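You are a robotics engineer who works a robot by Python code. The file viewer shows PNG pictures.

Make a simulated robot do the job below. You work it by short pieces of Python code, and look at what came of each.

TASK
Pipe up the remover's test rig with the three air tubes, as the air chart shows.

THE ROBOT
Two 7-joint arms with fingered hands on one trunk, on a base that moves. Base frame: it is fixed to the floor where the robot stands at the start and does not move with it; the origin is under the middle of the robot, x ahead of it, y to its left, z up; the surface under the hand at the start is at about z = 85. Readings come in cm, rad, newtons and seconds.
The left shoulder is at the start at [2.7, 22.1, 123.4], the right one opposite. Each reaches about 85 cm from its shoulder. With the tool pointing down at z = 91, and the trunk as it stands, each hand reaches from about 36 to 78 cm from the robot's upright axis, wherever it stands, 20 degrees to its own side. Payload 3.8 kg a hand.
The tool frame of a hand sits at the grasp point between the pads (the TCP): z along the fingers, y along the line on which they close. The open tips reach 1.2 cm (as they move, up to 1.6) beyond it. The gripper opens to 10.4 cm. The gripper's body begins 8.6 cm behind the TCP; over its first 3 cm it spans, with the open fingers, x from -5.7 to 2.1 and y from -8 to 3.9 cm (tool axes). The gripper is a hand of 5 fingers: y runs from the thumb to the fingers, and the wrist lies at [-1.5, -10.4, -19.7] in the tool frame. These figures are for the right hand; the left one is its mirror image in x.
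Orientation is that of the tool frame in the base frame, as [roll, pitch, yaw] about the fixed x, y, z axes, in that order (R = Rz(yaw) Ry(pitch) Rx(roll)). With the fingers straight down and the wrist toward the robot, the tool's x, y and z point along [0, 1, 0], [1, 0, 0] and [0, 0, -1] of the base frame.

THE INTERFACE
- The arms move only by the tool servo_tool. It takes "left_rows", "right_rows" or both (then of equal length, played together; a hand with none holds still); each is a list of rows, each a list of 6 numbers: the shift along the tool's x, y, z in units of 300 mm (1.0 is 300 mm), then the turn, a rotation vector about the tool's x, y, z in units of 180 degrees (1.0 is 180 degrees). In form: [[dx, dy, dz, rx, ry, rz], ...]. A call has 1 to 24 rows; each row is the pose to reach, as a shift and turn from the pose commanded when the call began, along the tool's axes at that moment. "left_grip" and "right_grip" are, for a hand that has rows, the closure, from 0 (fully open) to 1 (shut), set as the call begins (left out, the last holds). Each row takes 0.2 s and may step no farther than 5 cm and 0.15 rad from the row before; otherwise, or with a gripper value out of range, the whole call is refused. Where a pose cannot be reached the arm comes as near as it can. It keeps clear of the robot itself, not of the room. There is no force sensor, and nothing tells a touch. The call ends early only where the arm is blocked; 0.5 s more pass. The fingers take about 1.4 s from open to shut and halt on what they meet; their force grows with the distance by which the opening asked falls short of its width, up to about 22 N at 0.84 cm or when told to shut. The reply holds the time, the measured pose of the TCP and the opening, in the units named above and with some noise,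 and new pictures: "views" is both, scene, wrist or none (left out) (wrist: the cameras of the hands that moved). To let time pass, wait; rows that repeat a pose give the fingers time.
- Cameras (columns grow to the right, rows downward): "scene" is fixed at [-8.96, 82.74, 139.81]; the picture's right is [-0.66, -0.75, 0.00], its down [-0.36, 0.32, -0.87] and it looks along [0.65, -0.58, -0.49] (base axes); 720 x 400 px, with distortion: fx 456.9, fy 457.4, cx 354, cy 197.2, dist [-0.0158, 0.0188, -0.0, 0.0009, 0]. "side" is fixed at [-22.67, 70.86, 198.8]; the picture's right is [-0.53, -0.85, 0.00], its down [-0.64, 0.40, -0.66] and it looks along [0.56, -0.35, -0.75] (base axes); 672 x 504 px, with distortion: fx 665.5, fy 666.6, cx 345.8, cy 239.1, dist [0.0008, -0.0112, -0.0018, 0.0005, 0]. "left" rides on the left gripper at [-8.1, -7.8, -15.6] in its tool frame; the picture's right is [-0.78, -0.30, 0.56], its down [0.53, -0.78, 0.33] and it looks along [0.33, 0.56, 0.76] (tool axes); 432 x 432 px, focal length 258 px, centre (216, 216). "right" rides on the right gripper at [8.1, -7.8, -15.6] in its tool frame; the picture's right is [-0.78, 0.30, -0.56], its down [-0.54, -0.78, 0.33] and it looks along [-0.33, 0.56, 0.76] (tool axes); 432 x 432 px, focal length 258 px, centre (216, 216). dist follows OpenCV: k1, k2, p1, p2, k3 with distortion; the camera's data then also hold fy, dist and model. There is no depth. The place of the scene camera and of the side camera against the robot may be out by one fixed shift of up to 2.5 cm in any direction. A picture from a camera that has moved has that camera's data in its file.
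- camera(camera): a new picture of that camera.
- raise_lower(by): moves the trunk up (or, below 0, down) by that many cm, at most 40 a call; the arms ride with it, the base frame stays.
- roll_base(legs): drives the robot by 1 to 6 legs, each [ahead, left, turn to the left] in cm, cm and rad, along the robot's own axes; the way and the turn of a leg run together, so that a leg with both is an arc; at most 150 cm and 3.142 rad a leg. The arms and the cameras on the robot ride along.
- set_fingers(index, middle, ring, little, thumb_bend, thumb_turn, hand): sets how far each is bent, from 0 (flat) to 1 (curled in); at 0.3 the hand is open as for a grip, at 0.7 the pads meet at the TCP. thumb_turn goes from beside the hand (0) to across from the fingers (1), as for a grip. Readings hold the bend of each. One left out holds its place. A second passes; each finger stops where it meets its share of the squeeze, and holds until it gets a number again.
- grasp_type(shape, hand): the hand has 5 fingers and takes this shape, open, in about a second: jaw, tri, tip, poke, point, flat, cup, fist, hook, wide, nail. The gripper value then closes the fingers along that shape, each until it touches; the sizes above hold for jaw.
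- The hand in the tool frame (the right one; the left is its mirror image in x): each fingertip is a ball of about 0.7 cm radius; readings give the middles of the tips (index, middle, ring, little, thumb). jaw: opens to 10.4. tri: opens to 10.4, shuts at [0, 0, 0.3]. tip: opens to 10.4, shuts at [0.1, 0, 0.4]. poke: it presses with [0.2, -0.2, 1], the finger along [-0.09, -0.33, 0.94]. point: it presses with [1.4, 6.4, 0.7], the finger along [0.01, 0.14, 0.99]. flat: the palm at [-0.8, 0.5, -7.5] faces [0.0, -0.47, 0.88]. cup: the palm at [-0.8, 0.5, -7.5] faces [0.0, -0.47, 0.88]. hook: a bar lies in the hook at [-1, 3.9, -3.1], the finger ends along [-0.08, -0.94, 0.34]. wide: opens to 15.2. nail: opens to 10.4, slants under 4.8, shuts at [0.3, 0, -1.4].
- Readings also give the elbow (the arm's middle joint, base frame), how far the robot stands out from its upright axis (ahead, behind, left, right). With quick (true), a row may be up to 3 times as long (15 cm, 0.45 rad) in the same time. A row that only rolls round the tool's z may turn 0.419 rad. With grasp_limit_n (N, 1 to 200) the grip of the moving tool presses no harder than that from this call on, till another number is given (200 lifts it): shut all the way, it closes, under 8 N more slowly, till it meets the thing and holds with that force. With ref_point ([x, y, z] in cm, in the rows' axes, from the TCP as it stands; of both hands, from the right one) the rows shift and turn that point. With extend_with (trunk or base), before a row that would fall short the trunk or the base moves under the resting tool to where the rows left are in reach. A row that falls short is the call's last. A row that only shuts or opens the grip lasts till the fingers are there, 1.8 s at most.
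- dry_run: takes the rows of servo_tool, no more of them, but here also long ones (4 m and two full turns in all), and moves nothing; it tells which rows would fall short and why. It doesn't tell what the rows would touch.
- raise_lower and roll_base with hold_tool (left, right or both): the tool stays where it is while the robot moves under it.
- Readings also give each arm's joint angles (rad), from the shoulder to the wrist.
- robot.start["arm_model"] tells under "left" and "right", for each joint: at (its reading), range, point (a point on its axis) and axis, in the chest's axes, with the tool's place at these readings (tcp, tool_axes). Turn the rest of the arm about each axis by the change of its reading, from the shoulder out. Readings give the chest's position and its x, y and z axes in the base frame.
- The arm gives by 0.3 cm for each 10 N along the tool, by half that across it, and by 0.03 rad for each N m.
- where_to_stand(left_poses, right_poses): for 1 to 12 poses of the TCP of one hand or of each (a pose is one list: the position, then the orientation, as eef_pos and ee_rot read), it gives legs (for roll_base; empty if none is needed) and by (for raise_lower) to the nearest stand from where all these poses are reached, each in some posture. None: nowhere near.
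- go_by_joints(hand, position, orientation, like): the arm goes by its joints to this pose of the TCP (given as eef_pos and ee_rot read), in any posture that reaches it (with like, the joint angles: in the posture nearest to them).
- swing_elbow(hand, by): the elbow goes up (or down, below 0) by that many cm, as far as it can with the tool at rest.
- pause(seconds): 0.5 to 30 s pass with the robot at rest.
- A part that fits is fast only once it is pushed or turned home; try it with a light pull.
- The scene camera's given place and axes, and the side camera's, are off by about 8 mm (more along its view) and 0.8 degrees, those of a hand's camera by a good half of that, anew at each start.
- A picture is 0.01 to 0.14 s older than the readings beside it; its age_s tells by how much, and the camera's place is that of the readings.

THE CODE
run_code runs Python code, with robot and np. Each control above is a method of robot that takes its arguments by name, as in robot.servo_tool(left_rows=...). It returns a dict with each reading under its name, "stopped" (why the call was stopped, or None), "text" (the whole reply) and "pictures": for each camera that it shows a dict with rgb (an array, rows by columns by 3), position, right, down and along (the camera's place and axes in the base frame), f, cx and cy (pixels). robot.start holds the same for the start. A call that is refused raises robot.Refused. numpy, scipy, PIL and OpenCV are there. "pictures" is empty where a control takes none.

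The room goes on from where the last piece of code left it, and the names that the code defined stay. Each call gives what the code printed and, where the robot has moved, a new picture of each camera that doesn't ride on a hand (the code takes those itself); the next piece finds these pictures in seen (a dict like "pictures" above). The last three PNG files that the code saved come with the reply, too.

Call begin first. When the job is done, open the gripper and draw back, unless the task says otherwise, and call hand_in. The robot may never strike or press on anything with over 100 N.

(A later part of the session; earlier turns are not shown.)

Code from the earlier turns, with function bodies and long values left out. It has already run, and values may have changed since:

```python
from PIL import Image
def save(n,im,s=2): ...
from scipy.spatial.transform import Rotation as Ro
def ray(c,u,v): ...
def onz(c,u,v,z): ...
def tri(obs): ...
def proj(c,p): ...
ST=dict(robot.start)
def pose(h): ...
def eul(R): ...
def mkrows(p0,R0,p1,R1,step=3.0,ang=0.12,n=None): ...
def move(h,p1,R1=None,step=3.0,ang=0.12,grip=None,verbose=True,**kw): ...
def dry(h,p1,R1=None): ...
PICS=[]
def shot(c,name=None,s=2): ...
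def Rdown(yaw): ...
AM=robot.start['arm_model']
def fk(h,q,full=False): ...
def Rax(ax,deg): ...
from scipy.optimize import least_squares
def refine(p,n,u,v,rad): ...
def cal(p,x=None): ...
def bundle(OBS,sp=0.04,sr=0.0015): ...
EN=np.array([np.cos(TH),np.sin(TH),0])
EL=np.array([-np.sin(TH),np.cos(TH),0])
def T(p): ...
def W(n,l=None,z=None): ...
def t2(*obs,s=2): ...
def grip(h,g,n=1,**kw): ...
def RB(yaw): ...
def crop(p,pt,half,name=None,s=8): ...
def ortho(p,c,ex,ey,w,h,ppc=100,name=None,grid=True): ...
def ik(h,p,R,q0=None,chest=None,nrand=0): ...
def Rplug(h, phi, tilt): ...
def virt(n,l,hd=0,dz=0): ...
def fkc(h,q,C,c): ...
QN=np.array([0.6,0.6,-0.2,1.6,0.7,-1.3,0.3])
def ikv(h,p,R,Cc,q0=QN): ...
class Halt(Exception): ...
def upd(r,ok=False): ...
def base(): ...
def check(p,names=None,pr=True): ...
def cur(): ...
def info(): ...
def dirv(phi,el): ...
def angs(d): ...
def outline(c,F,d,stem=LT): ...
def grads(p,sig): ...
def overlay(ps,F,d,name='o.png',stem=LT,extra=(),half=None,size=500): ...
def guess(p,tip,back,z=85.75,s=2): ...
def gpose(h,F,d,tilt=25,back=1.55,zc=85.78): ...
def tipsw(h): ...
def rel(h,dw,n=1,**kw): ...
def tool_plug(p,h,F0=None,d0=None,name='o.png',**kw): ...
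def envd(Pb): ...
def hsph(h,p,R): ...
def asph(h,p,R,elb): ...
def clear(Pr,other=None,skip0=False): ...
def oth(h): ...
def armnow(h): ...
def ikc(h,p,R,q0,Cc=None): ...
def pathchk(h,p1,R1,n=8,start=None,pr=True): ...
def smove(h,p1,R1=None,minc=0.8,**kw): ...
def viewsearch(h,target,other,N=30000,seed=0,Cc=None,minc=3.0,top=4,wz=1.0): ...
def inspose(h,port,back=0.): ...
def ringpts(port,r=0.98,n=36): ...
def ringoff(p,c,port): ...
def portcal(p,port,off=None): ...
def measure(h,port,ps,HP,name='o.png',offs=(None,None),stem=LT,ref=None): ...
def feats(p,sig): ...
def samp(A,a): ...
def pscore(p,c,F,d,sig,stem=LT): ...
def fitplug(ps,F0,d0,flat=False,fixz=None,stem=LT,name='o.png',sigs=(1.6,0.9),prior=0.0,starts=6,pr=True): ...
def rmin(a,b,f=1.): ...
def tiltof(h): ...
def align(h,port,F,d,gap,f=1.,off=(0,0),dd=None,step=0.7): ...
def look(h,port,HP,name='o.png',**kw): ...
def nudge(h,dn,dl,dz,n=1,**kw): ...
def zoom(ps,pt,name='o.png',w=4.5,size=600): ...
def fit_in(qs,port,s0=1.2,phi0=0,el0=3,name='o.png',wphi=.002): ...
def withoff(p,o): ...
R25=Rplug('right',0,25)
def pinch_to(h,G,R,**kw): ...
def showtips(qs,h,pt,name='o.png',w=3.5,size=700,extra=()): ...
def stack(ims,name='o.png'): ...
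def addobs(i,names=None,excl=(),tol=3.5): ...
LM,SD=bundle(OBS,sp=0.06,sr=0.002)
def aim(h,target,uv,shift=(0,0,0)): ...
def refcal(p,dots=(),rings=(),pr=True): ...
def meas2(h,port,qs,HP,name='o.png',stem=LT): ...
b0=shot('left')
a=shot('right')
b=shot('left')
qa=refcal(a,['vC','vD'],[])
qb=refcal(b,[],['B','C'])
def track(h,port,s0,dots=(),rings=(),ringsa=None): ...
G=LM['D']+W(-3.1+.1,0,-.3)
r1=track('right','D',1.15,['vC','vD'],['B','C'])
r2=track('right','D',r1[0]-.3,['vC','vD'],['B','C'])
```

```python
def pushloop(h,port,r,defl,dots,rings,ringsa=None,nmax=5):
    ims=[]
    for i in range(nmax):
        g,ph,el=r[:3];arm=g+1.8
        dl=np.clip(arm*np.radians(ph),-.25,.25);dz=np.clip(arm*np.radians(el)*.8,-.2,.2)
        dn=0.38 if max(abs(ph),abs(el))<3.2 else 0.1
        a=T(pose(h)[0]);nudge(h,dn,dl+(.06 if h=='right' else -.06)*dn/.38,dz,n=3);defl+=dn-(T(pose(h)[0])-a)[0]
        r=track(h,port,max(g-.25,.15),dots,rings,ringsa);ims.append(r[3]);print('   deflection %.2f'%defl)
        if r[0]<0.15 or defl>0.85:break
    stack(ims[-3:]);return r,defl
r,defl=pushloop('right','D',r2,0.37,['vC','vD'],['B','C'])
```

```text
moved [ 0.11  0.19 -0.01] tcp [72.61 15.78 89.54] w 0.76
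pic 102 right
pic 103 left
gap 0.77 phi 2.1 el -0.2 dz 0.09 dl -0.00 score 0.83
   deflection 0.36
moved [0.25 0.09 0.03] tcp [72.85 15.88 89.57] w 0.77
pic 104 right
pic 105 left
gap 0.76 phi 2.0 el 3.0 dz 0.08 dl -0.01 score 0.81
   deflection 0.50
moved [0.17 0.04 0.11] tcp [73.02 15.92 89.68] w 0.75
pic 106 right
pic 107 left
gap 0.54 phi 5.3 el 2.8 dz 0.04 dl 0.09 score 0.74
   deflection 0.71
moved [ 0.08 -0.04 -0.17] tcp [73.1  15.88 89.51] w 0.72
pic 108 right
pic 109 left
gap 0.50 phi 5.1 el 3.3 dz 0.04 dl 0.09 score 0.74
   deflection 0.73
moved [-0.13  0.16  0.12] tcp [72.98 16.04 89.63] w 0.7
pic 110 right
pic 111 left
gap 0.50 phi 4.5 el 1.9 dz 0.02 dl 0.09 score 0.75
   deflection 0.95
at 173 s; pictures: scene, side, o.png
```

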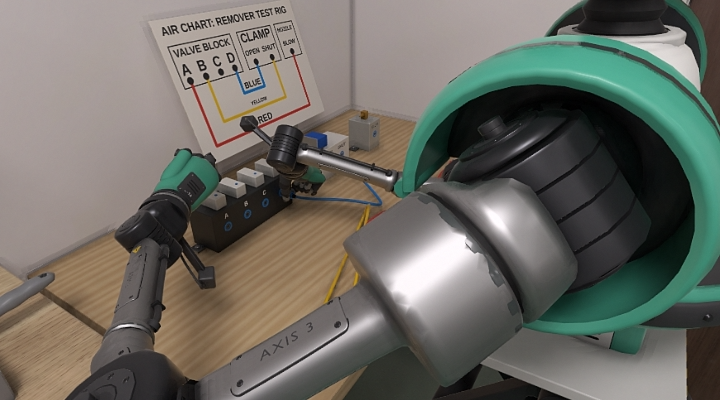

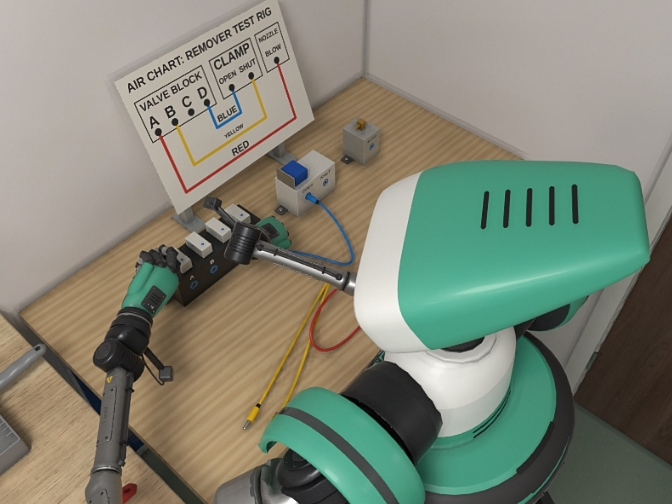

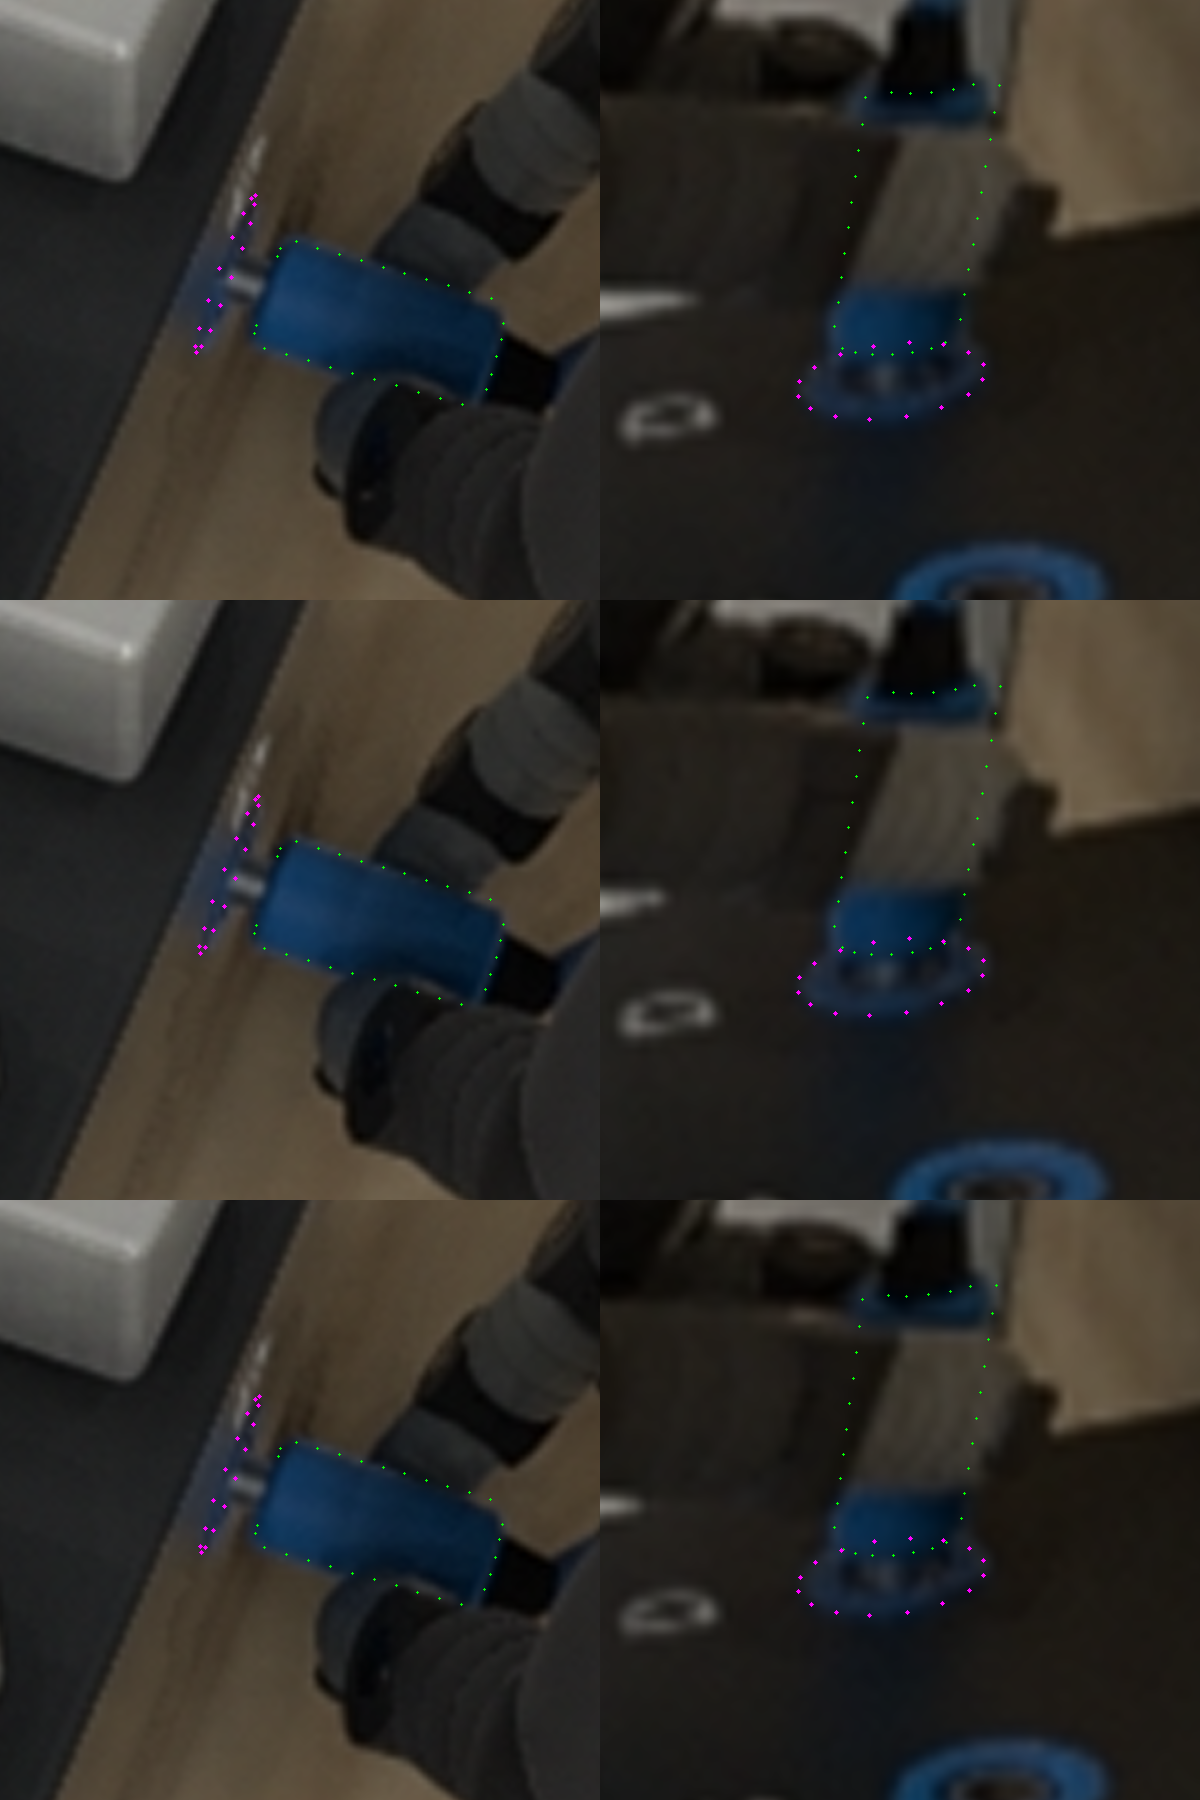

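```python
nudge('right',0,-0.55,-0.3,n=3)
a0=shot('right');b0=shot('left')
nudge('right',0.2,0,0,n=2)
a=shot('right');b=shot('left');zoom([a0,b0,PICS[110],a,b,PICS[111]],LM['D']-1.5*EN,w=3.2)
```

```text
moved [ 0.32 -0.19  0.  ] tcp [73.3  15.85 89.63] w 0.71
pic 112 right
pic 113 left
moved [0.06 0.01 0.01] tcp [73.35 15.87 89.64] w 0.7
pic 114 right
pic 115 left
at 174 s; pictures: scene, side, o.png
```

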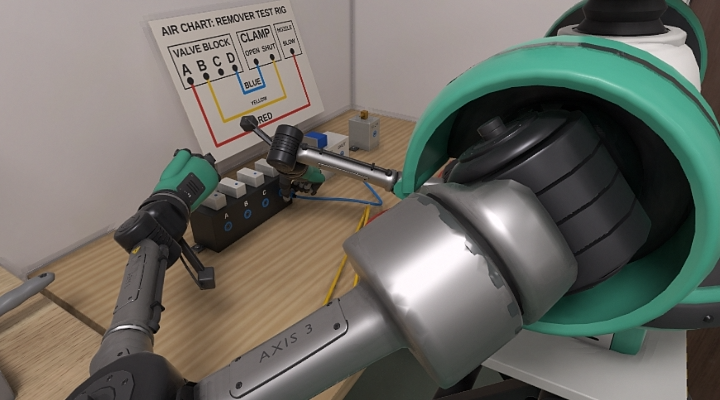

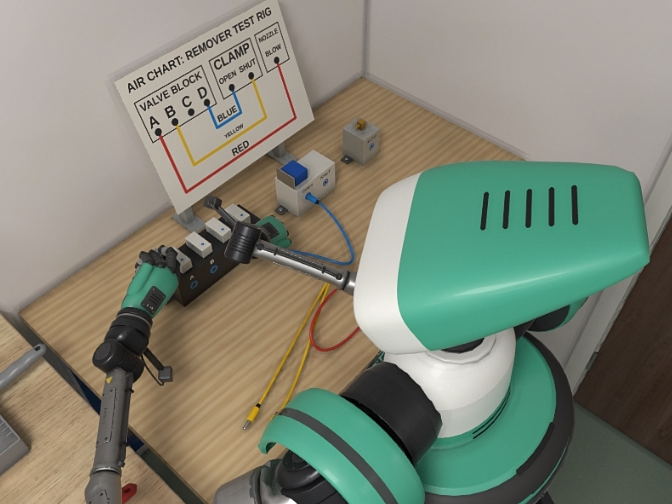

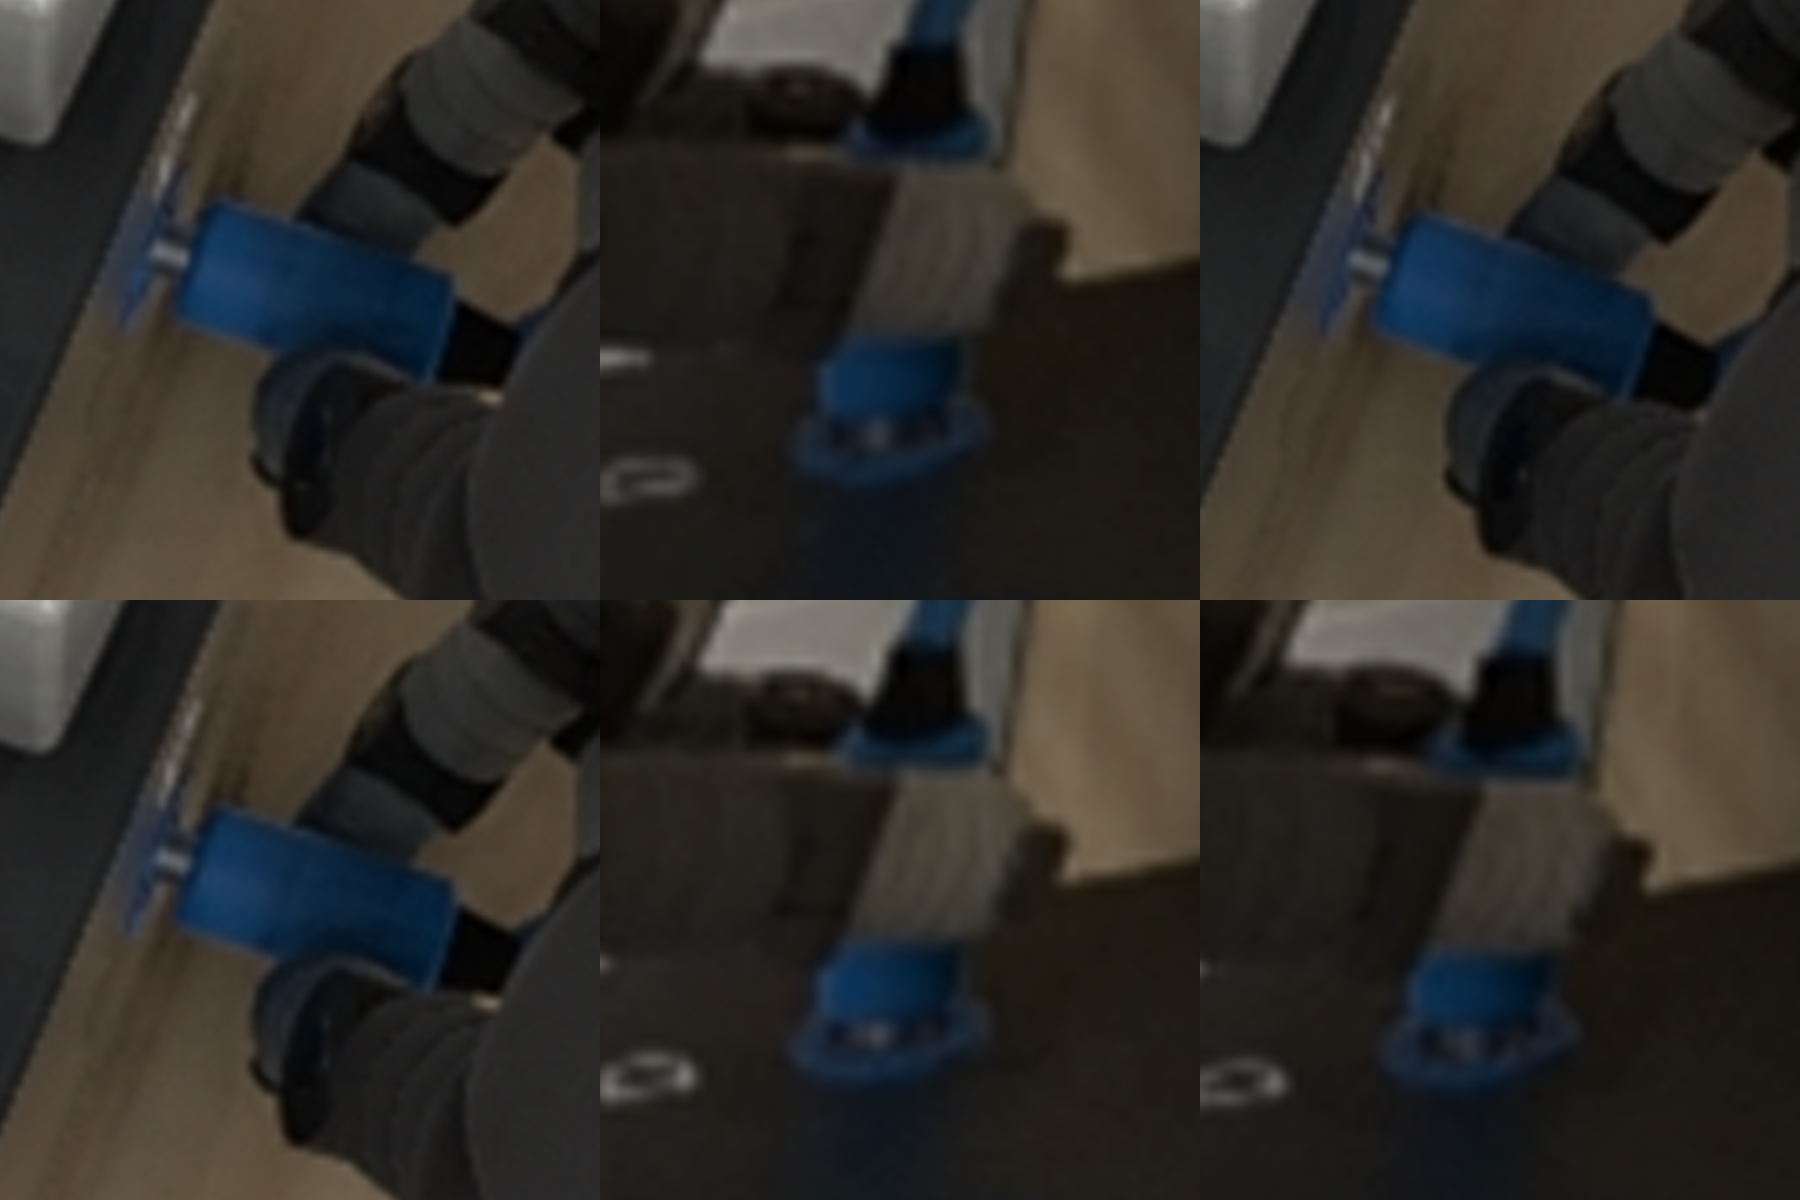

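```python
nudge('right',0.3,0,0,n=3)
a=shot('right');b=shot('left');zoom([a,b],LM['D']-1.5*EN,w=3.2)
```

```text
moved [0.38 0.13 0.01] tcp [73.73 15.99 89.65] w 0.7
pic 116 right
pic 117 left
at 175 s; pictures: scene, side, o.png
```

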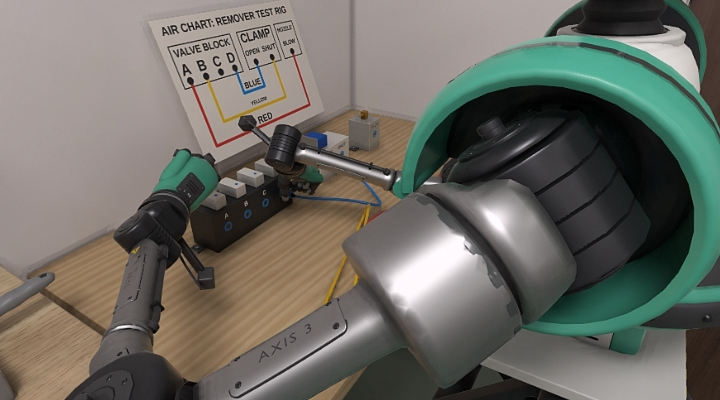

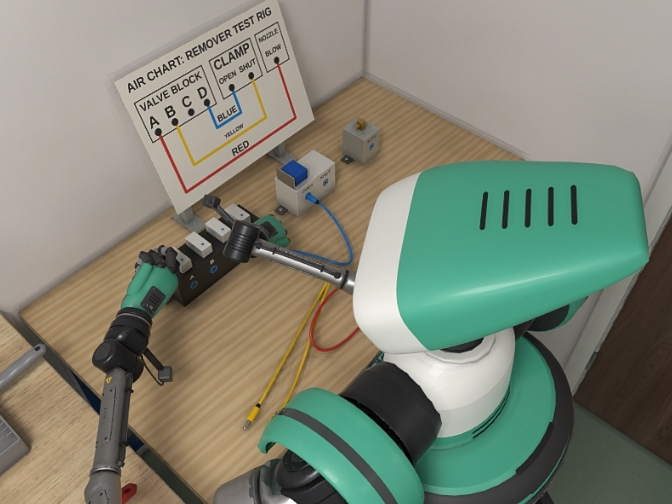

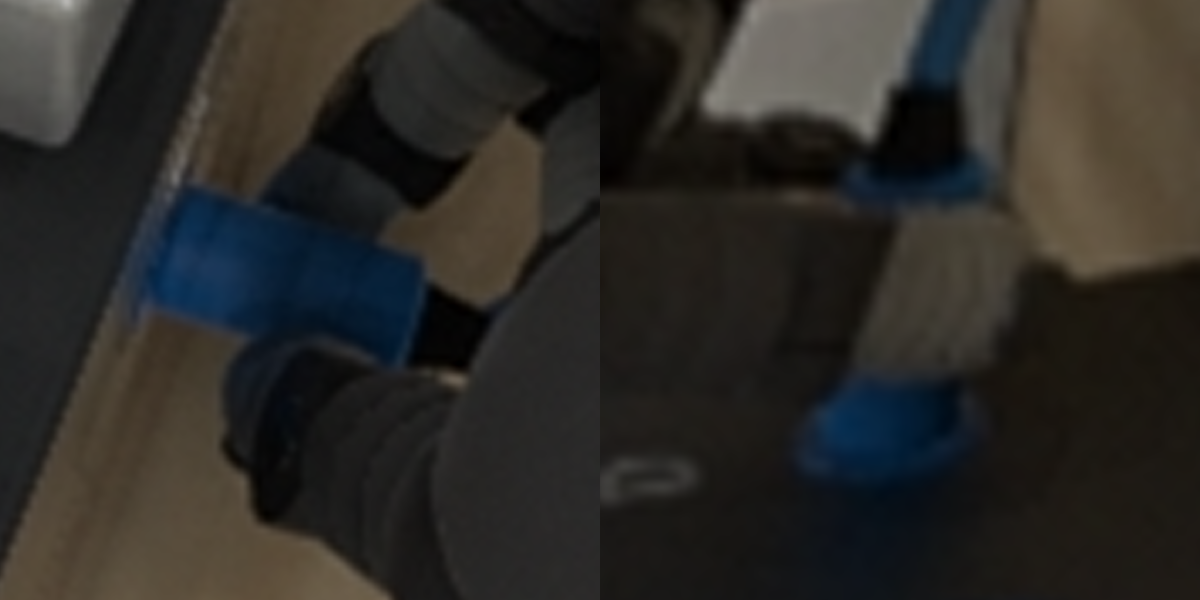

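```python
def finish(h,port,defl,side=0.):
    nudge(h,-defl,side,0.0,n=3)
    grip(h,1.0,n=2,grasp_limit_n=2.5)
    nudge(h,-0.5,0,0.0,n=3)
    a0=shot(h)
    grip(h,0.78,grasp_limit_n=200)
    nudge(h,-1.8,0,3,n=4)
    a=shot(h);b=shot(oth(h));zoom([a0,a,b],LM[port]-1.5*EN,w=3.5);return a,b
nudge('right',0.15,-0.05,0)
a,b=finish('right','D',0.8,-.2)
fit_in([refcal(a,['vC','vD']),refcal(b,[],['B','C'])],'D',.1,0,0,name='a.png');
```

```text
moved [ 0.04 -0.    0.  ] tcp [73.77 15.99 89.65] w 0.7
moved [-0.24 -0.15 -0.35] tcp [73.53 15.84 89.3 ] w 0.68
right w 0.92 bend [0.65, 1.0, 1.0, 1.0, 0.67, 1.0]
moved [-0.22  0.11  0.02] tcp [73.33 15.85 89.58] w 1.15
pic 118 right
right w 2.02 bend [0.6, 0.94, 0.96, 0.97, 0.62, 1.0]
moved [-1.83 -0.    2.86] tcp [71.34 15.86 92.42] w 2.02
pic 119 right
pic 120 left
  refcal right ['vC', 'vD'] shift [-0.14 -0.01 -0.03] rot [-0.02  0.07 -0.  ] res [-0.01 -0.    0.05  0.02]
  refcal left ['B', 'C'] shift [-0.    0.03 -0.05] rot [0.02 0.06 0.01] res [ 0.03  0.12 -0.   -0.13]
gap 0.19 phi 2.2 el -0.2 dz -0.00 dl 0.02 score 1.02
at 181 s; pictures: scene, side, o.png, a.png
```

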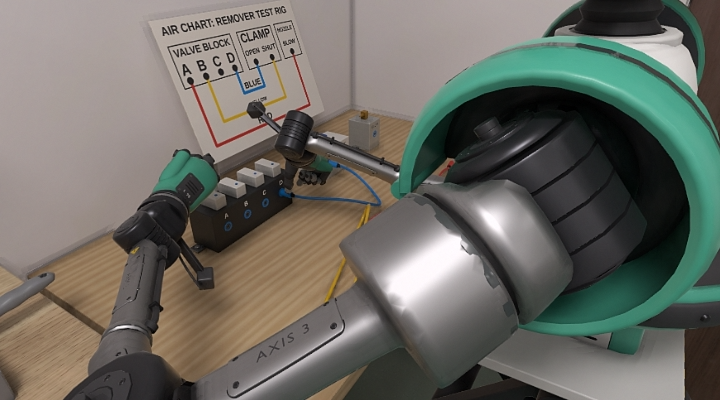

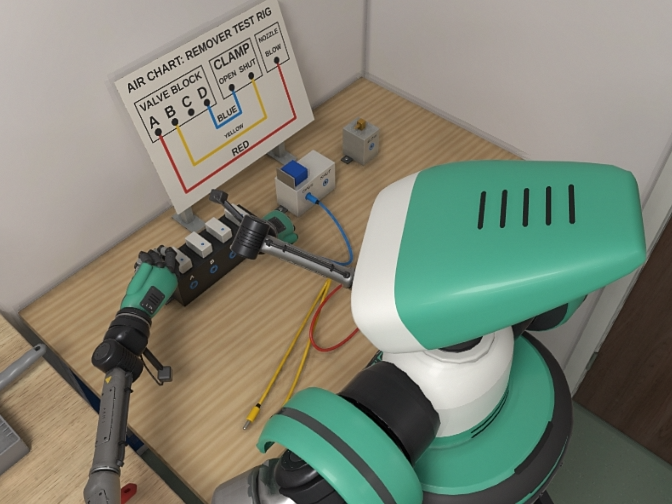

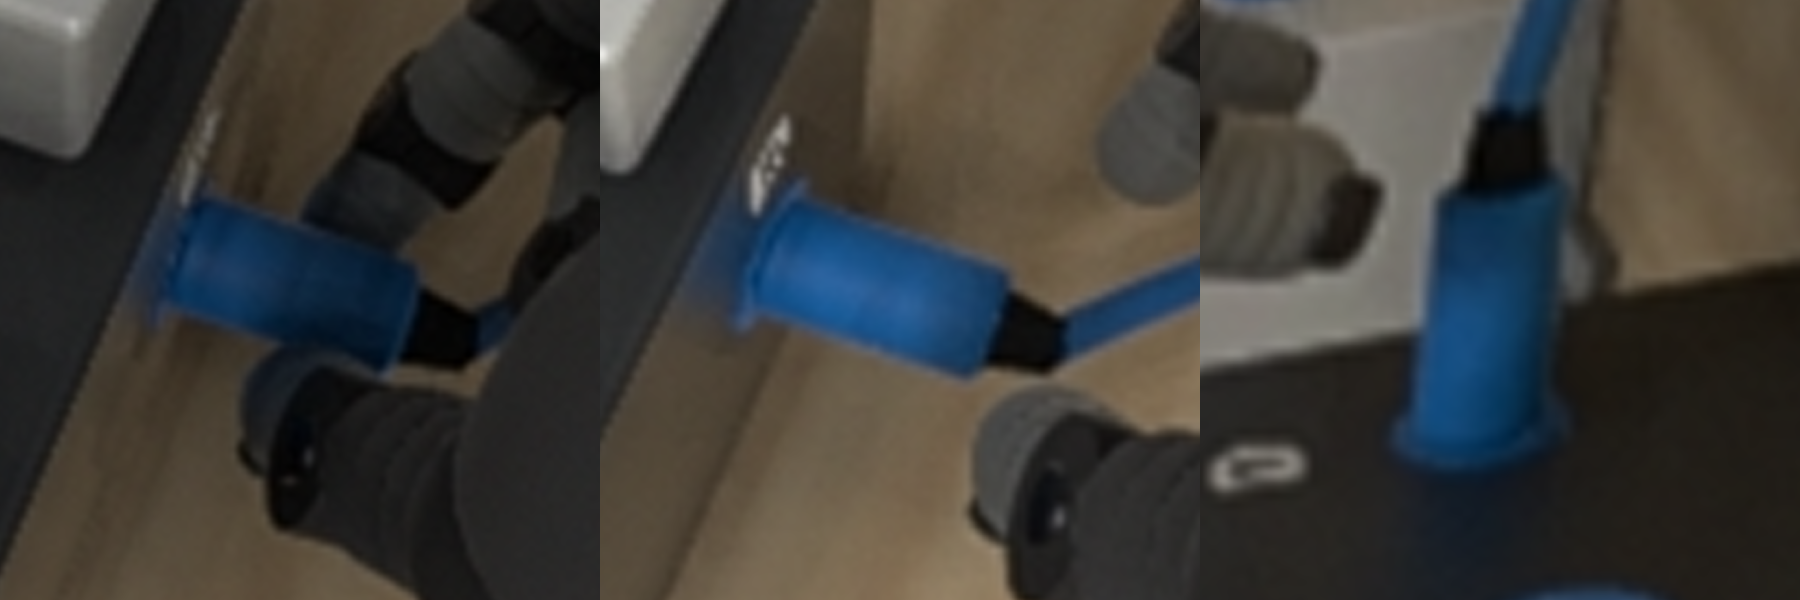

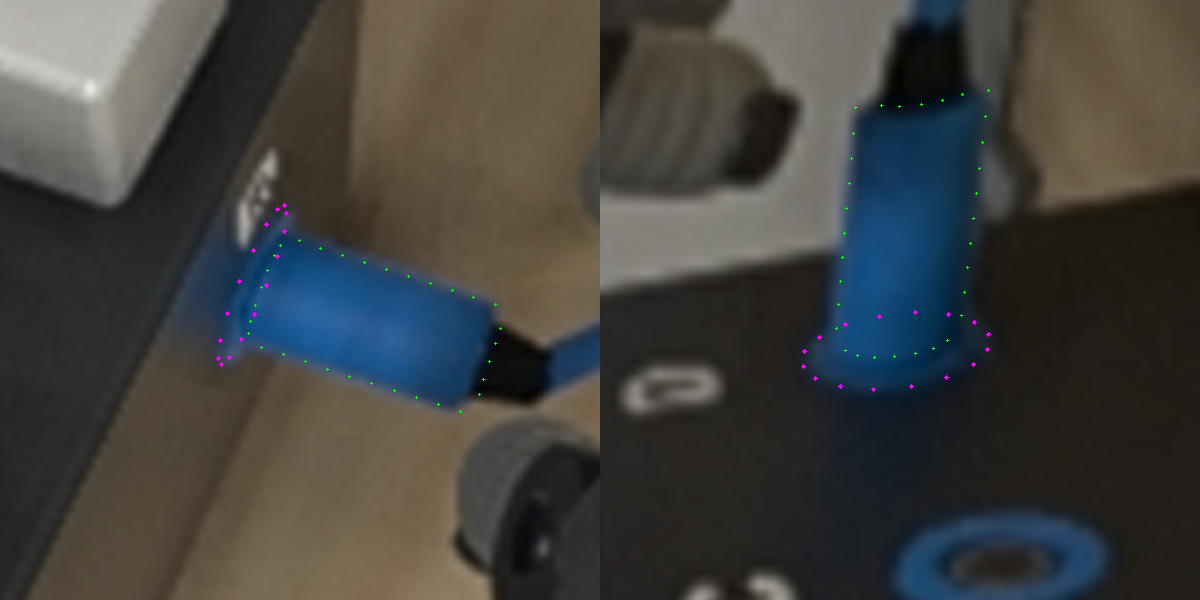

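```python
nudge('left',-2,6,7,n=4)
smove('right',W(64,10,104),Rplug('right',40,15))
smove('right',W(54,-2,112),Rplug('right',85,0))
a=shot('right','a.png')
ortho(a,W(60,5,85.5),-EL,EN,100,50,ppc=14,name='b.png',grid=False);
```

```text
moved [-2.02  5.81  6.64] tcp [ 73.43  45.28 109.57] w 3.17
path right clear 4.0 valve:0 @2 ik 0.00 q [ 0.46  0.2  -0.21  2.17 -0.2  -2.    1.03] elbow [32.32  4.58 98.13]
right at [ 58.46  27.94 104.08] err [-0.08  0.22  0.08] rot err 0.005 w 2.02 q [ 0.47  0.21 -0.23  2.17 -0.19 -2.01  1.04]
   tcp [ 63.98  10.23 104.08] elbow [32.6   4.27 98.25]
path right clear 6.6 table:12 @2 ik 4.71 q [ 0.78 -0.4   0.59  2.36 -0.5  -2.   -0.81] elbow [ 38.31  19.64 104.3 ]
Traceback (most recent call last):
  File "code63", line 4, in <module>
    smove('right',W(54,-2,112),Rplug('right',85,0))
    ~~~~~^^^^^^^^^^^^^^^^^^^^^^^^^^^^^^^^^^^^^^^^^^
  File "code27", line 50, in smove
    if c<minc or e>1.0:raise Halt('unsafe path')
                       ^^^^^^^^^^^^^^^^^^^^^^^^^
Halt: unsafe path
at 184 s; pictures: scene, side
```

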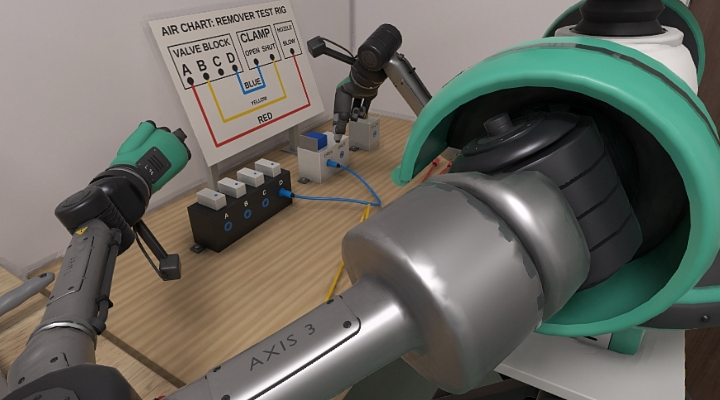

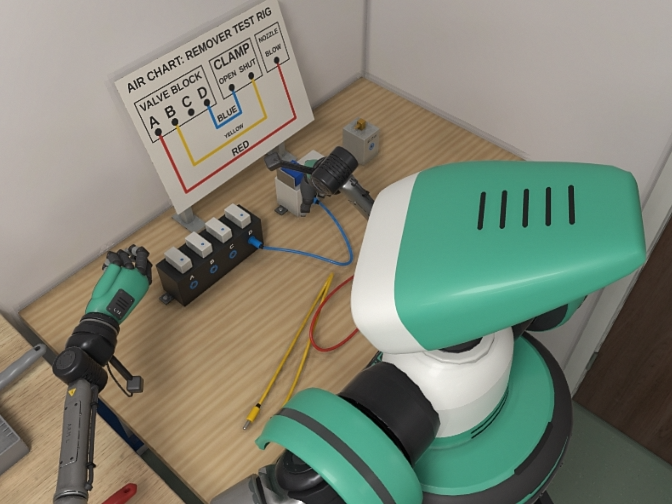

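```python
a=shot('right','a.png')
smove('right',W(60,8,100),Rplug('right',90,0))
b=shot('right','b.png')
```

```text
pic 121 right
path right clear 7.3 table:12 @1 ik 0.00 q [ 0.26  0.46 -0.04  2.27  0.4  -1.75  0.33] elbow [26.45 -3.08 98.32]
right at [55.26 24.47 99.84] err [-0.01 -0.2  -0.16] rot err 0.003 w 2.02 q [ 0.25  0.46 -0.04  2.27  0.4  -1.75  0.33]
   tcp [59.93  7.81 99.84] elbow [26.16 -3.39 97.94]
pic 122 right
at 186 s; pictures: scene, side, a.png, b.png
```

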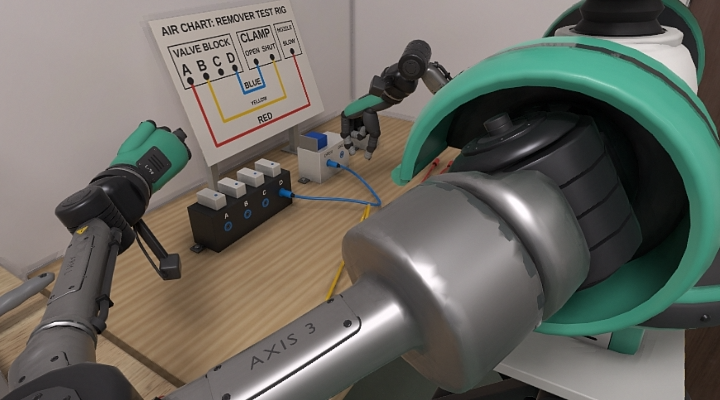

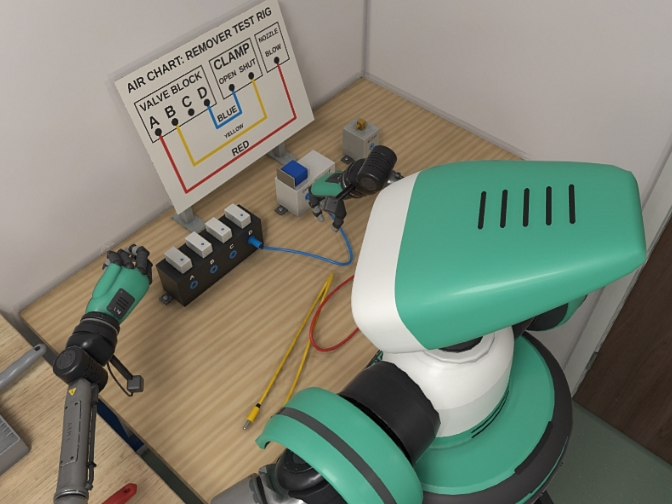

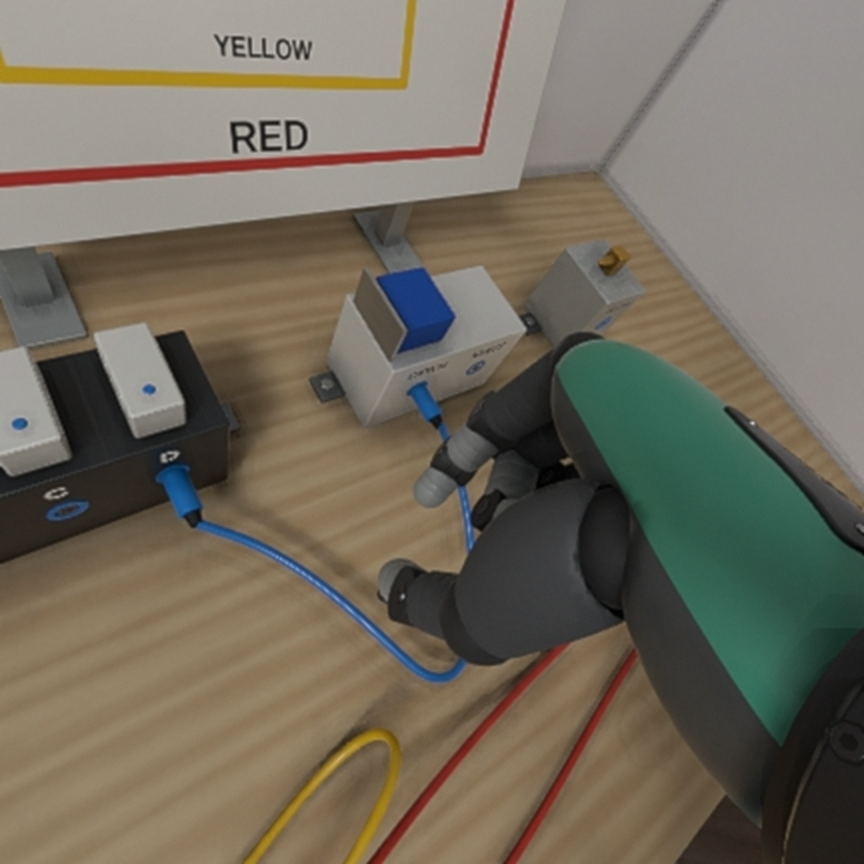

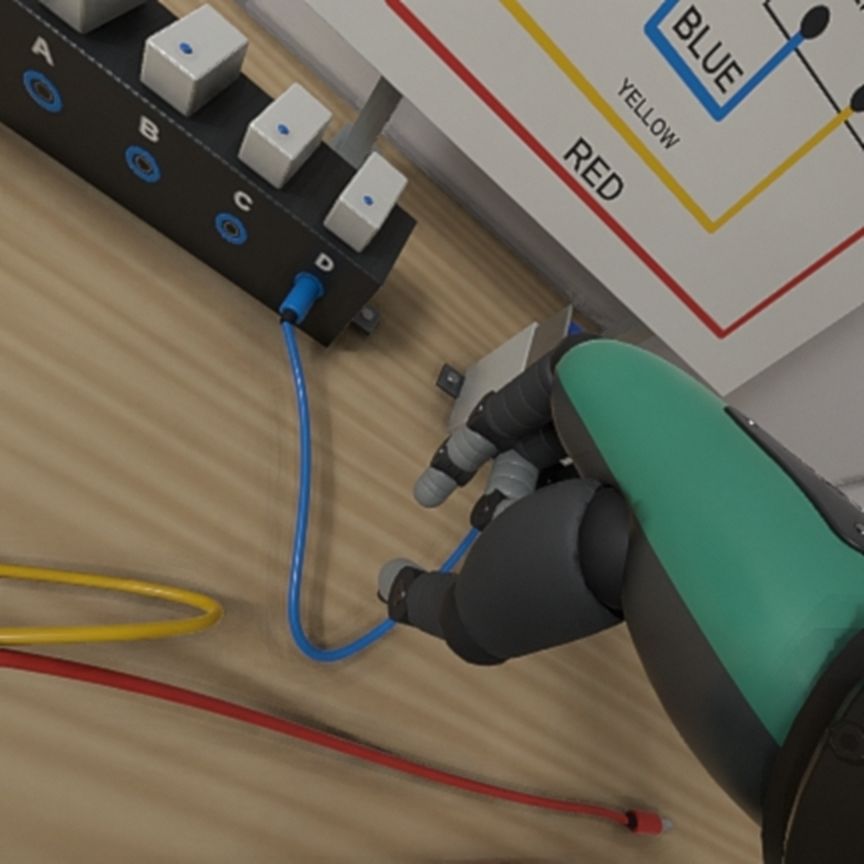

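```python
def ikmulti(h,p,R,Cc,n=6):
    rng=np.random.default_rng(0);lo,hi=np.array(AM[h]['range']).T;best=None
    for k in range(n):
        q0=QN if k==0 else np.r_[rng.uniform(0,1.6),rng.uniform(-.2,1.2),rng.uniform(-1.6,.4),rng.uniform(.8,2),rng.uniform(-1,1.5),rng.uniform(-1.8,-1),rng.uniform(1,2.8)]
        def f(q):
            a,b,_=fkc(h,q,*Cc);return np.r_[a-p,30*Ro.from_matrix(b.T@R).as_rotvec(),0.02*(q-QN)]
        s=least_squares(f,np.clip(q0,lo+.1,hi-.1),bounds=(lo+.03,hi-.03),max_nfev=40)
        e=np.linalg.norm(s.fun[:6])
        if best is None or e<best[1]-.01:best=(s.x,e,T(fkc(h,s.x,*Cc)[2][3]))
        if e<.02:break
    return best
for hd in(0,-20,-35):
  for dz in(0,12):
    for tl in(0,25):
      for phi in(-80,-45):
        q,e,el=ikmulti('right',W(52,-25.5,86),Rplug('right',phi,tl),virt(14,7,hd,dz),4);print(hd,dz,tl,phi,'%.2f'%e,q,el)
for bl in(7,3):
  for tl in(0,25):print('BLOW',bl,tl,*ikmulti('right',LM['BLOW']+W(-2.5,0,.4),Rplug('right',0,tl),virt(16,bl)))
```

```text
0 0 0 -80 5.24 [ 0.93 -0.37  1.06  1.23 -1.42 -1.98  2.17] [ 39.28  -6.92 106.33]
0 0 0 -45 1.83 [ 0.39 -0.37  0.39  1.7  -1.15 -1.98  1.68] [28.35 -5.57 98.1 ]
0 0 25 -80 4.06 [ 0.43 -0.37  0.4   1.52 -1.21 -1.98  2.51] [29.28 -5.6  98.54]
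0 0 25 -45 0.00 [ 0.09 -0.17 -0.01  1.89 -1.   -1.98  2.14] [ 20.74 -10.26  94.67]
0 12 0 -80 0.00 [ 0.57 -0.29  0.68  1.2  -0.94 -1.98  2.42] [ 32.64  -8.51 111.53]
0 12 0 -45 0.00 [ 0.27 -0.09  0.15  1.41 -0.66 -1.98  2.1 ] [ 25.68 -13.05 107.45]
0 12 25 -80 0.00 [ 0.38 -0.21  0.26  1.22 -0.88 -1.97  2.85] [ 28.48  -9.64 108.98]
0 12 25 -45 0.00 [ 0.06 -0.02 -0.09  1.57 -0.75 -1.82  2.5 ] [ 19.86 -14.28 106.17]
-20 0 0 -80 4.13 [ 1.61  0.03 -2.54  0.68  2.36 -1.71  2.97] [ 36.75 -24.04 120.26]
-20 0 0 -45 0.00 [ 1.78  0.22 -2.36  1.34  1.83 -1.52  2.97] [ 34.77 -28.78 125.53]
-20 0 25 -80 5.22 [ 0.58 -0.37  0.03  1.08 -1.   -1.98  2.72] [ 27.83 -10.37 101.19]
-20 0 25 -45 0.00 [ 0.3  -0.2  -0.35  1.58 -0.91 -1.98  2.22] [ 20.32 -11.73  96.4 ]
-20 12 0 -80 0.00 [ 0.81 -0.26  0.22  0.58 -0.62 -1.91  2.71] [ 31.64 -15.61 116.59]
-20 12 0 -45 0.00 [ 0.54 -0.18 -0.2   0.98 -0.57 -1.9   2.21] [ 25.96 -14.64 111.34]
-20 12 25 -80 0.34 [ 0.66 -0.37  0.12  0.69 -0.94 -1.84  2.97] [ 29.46 -11.25 114.52]
-20 12 25 -45 0.00 [ 0.28 -0.24 -0.25  1.23 -0.91 -1.68  2.45] [ 20.01 -10.59 108.43]
-35 0 0 -80 0.00 [ 1.53 -0.3  -2.52  0.46  2.3  -1.75  2.97] [ 31.61 -19.88 118.14]
-35 0 0 -45 0.00 [ 1.38  0.   -1.76  0.97  1.22 -1.88  2.75] [ 28.33 -26.5  115.53]
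-35 0 25 -80 3.93 [ 0.99 -0.37 -0.59  0.48 -0.23 -1.98  2.97] [ 29.23 -15.85 109.34]
-35 0 25 -45 0.00 [ 0.44 -0.31 -0.55  1.31 -0.83 -1.92  2.27] [ 19.88 -11.44  98.94]
-35 12 0 -80 3.11 [ 1.03 -0.35 -0.53  0.19  0.08 -1.75  2.85] [ 29.52 -16.94 122.18]
-35 12 0 -45 0.06 [ 1.02 -0.37 -1.16  0.2   0.39 -1.62  2.44] [ 29.35 -14.81 121.37]
-35 12 25 -80 4.10 [ 0.71 -0.37 -0.41  0.61 -0.52 -1.84  2.97] [ 25.4 -13.7 115.7]
-35 12 25 -45 0.00 [ 0.56 -0.22 -0.76  0.89 -0.5  -1.71  2.64] [ 20.87 -14.65 111.68]
BLOW 7 0 [ 0.74  0.12 -0.17  1.21 -0.48 -1.88  1.48] 0.0007790008919185391 [ 39.46 -17.98 102.69]
BLOW 7 25 [ 0.44  0.19 -0.18  1.61 -0.46 -1.64  1.74] 0.0004441885220417466 [ 32.21 -20.08  97.71]
BLOW 3 0 [ 0.75  0.02 -0.17  1.2  -0.55 -1.91  1.5 ] 0.0010722858938732756 [ 39.63 -19.34 102.66]
BLOW 3 25 [ 0.45  0.11 -0.22  1.6  -0.54 -1.67  1.77] 0.0005089470743632413 [ 32.56 -21.59  97.54]
at 186 s; pictures: none, as the robot has not moved
```

```python
r=upd(robot.roll_base(legs=[[-1,-24,0]]));print(base());info()
r=upd(robot.raise_lower(by=12));info();print(ST['chest position'],ST['chest axes'],ST['trunk travel left (down, up)'])
upd(robot.grasp_type(shape='tri',hand='right'));grip('right',0.77)
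COL='red'
R2=fitplug([PICS[i] for i in(18,15)],*guess(PICS[18],(324,849),(243,803)),name=None)
for pp,phi in[((58,-22,100),0),((55,-24,95),-45),((52,-25,92),-80)]:
    print(dry('right',W(pp),Rplug('right',phi,0))['text'][:300])
```

```text
[15.08  7.45  0.5 ]
   left tcp [ 72.67  21.3  109.81] elbow [ 30.22  55.2  116.02] w 3.17
   right tcp [ 59.1  -16.19  99.8 ] elbow [ 25.66 -27.11  98.3 ] w 2.02
   left tcp [ 72.66  21.46 121.58] elbow [ 29.18  54.09 126.57] w 3.17
   right tcp [ 59.16 -16.03 111.68] elbow [ 24.89 -28.05 111.56] w 2.02
[9.14, 10.7, 135.88] [[0.957, 0.2902, -0.0028], [-0.2902, 0.957, 0.0], [0.0027, 0.0009, 1.0]] [-42.8, 2.8]
right w 2.03 bend [0.61, 0.61, 0.95, 0.96, 0.63, 1.0]
plug F [ 52.11 -26.15  86.19] phi,el [-80.42   7.53] score 0.734
every row is in reach
right fingertips at the last pose, as now bent (base frame): [[63.1, -6.3, 99.6], [61.4, -6.9, 99.6], [59.2, -4.8, 105.5], [58.1, -5.0, 106.2], [61.2, -3.0, 99.7]]
every row is in reach
right fingertips at the last pose, as now bent (base frame): [[59.4, -9.6, 94.6], [57.7, -8.8, 94.6], [57.6, -5.8, 100.5], [56.7, -5.1, 101.2], [60.4, -5.9, 94.7]]
right hand would fall short: row 8, 9, 10 (row 8: joint 6, 7 at its end (1 is at the shoulder); short by 0.7 cm and 0.105 rad; another posture of the arm reaches the last pose; with extend_with the robot looks for a place from which the rows are in reach)
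right fingertips at the last pose, as now be
at 193 s; pictures: scene, side
```

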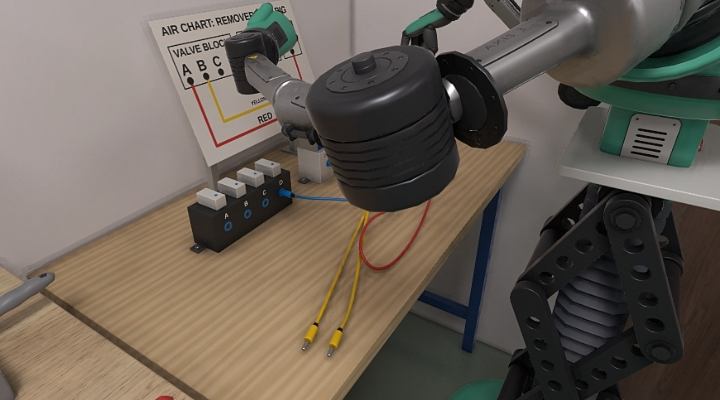

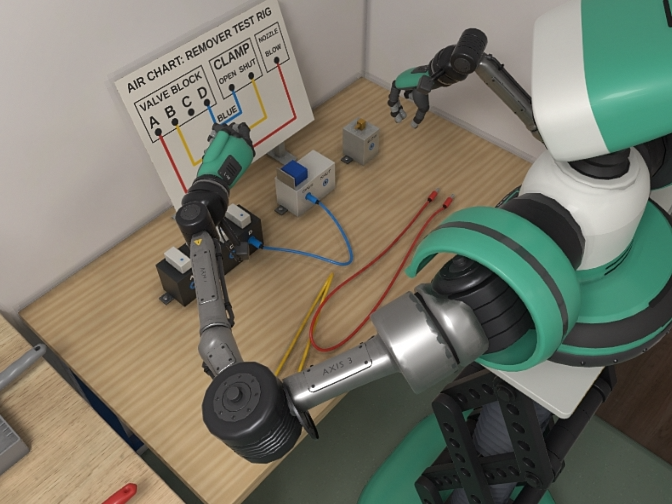

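```python
smove('right',W(56,-22,100),Rplug('right',20,0))
smove('right',W(53,-22,94),Rplug('right',-40,0))
a=shot('right','a.png')
R2=fitplug([a],*R2,flat=True,fixz=85.8,name='b.png')
pg,Rg=gpose('right',*R2,tilt=0,back=1.55);print(T(pg))
pathchk('right',pg+[0,0,3],Rg)
print(dry('right',pg+[0,0,3],Rg)['text'][:300])
```

```text
path right clear 15.2 table:0 @7 ik 0.00 q [ 0.1   0.26 -0.19  2.   -0.39 -1.91  1.26] elbow [ 21.53 -21.36 107.89]
right at [ 59.76  -5.31 100.05] err [-0.18 -0.08  0.05] rot err 0.005 w 2.15 q [ 0.09  0.26 -0.18  2.   -0.38 -1.91  1.26]
   tcp [ 55.81 -22.03 100.05] elbow [ 21.13 -21.27 107.93]
path right clear 8.5 table:0 @7 ik 0.00 q [ 0.29 -0.31  0.26  1.57 -1.01 -2.    1.82] elbow [ 26.61  -6.09 109.81]
right at [57.28 -6.12 93.89] err [ 0.22 -0.04 -0.11] rot err 0.005 w 2.15 q [ 0.84  0.79 -1.22  1.57  0.99 -2.02  3.  ]
   tcp [ 53.2  -22.1   93.89] elbow [ 33.56 -32.81 121.29]
pic 123 right
plug F [ 52.23 -26.42  85.8 ] phi,el [-81.24   0.  ] score 0.743
[ 51.99 -24.89  86.1 ]
path right clear 3.4 table:0 @7 ik 5.25 q [ 0.61  0.4  -0.46  0.85  0.54 -2.    3.  ] elbow [ 33.84 -24.35 114.91]
right hand would fall short: row 1, 2, 3, 4, 5, 6, 7, 8, 9, 10 (row 1: joint 6, 7 at its end (1 is at the shoulder); short by 0.4 cm and 0.07 rad; another posture of the arm reaches the last pose; with extend_with the robot looks for a place from which the rows are in reach)
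right fingertips at the
at 200 s; pictures: scene, side, a.png, b.png
```

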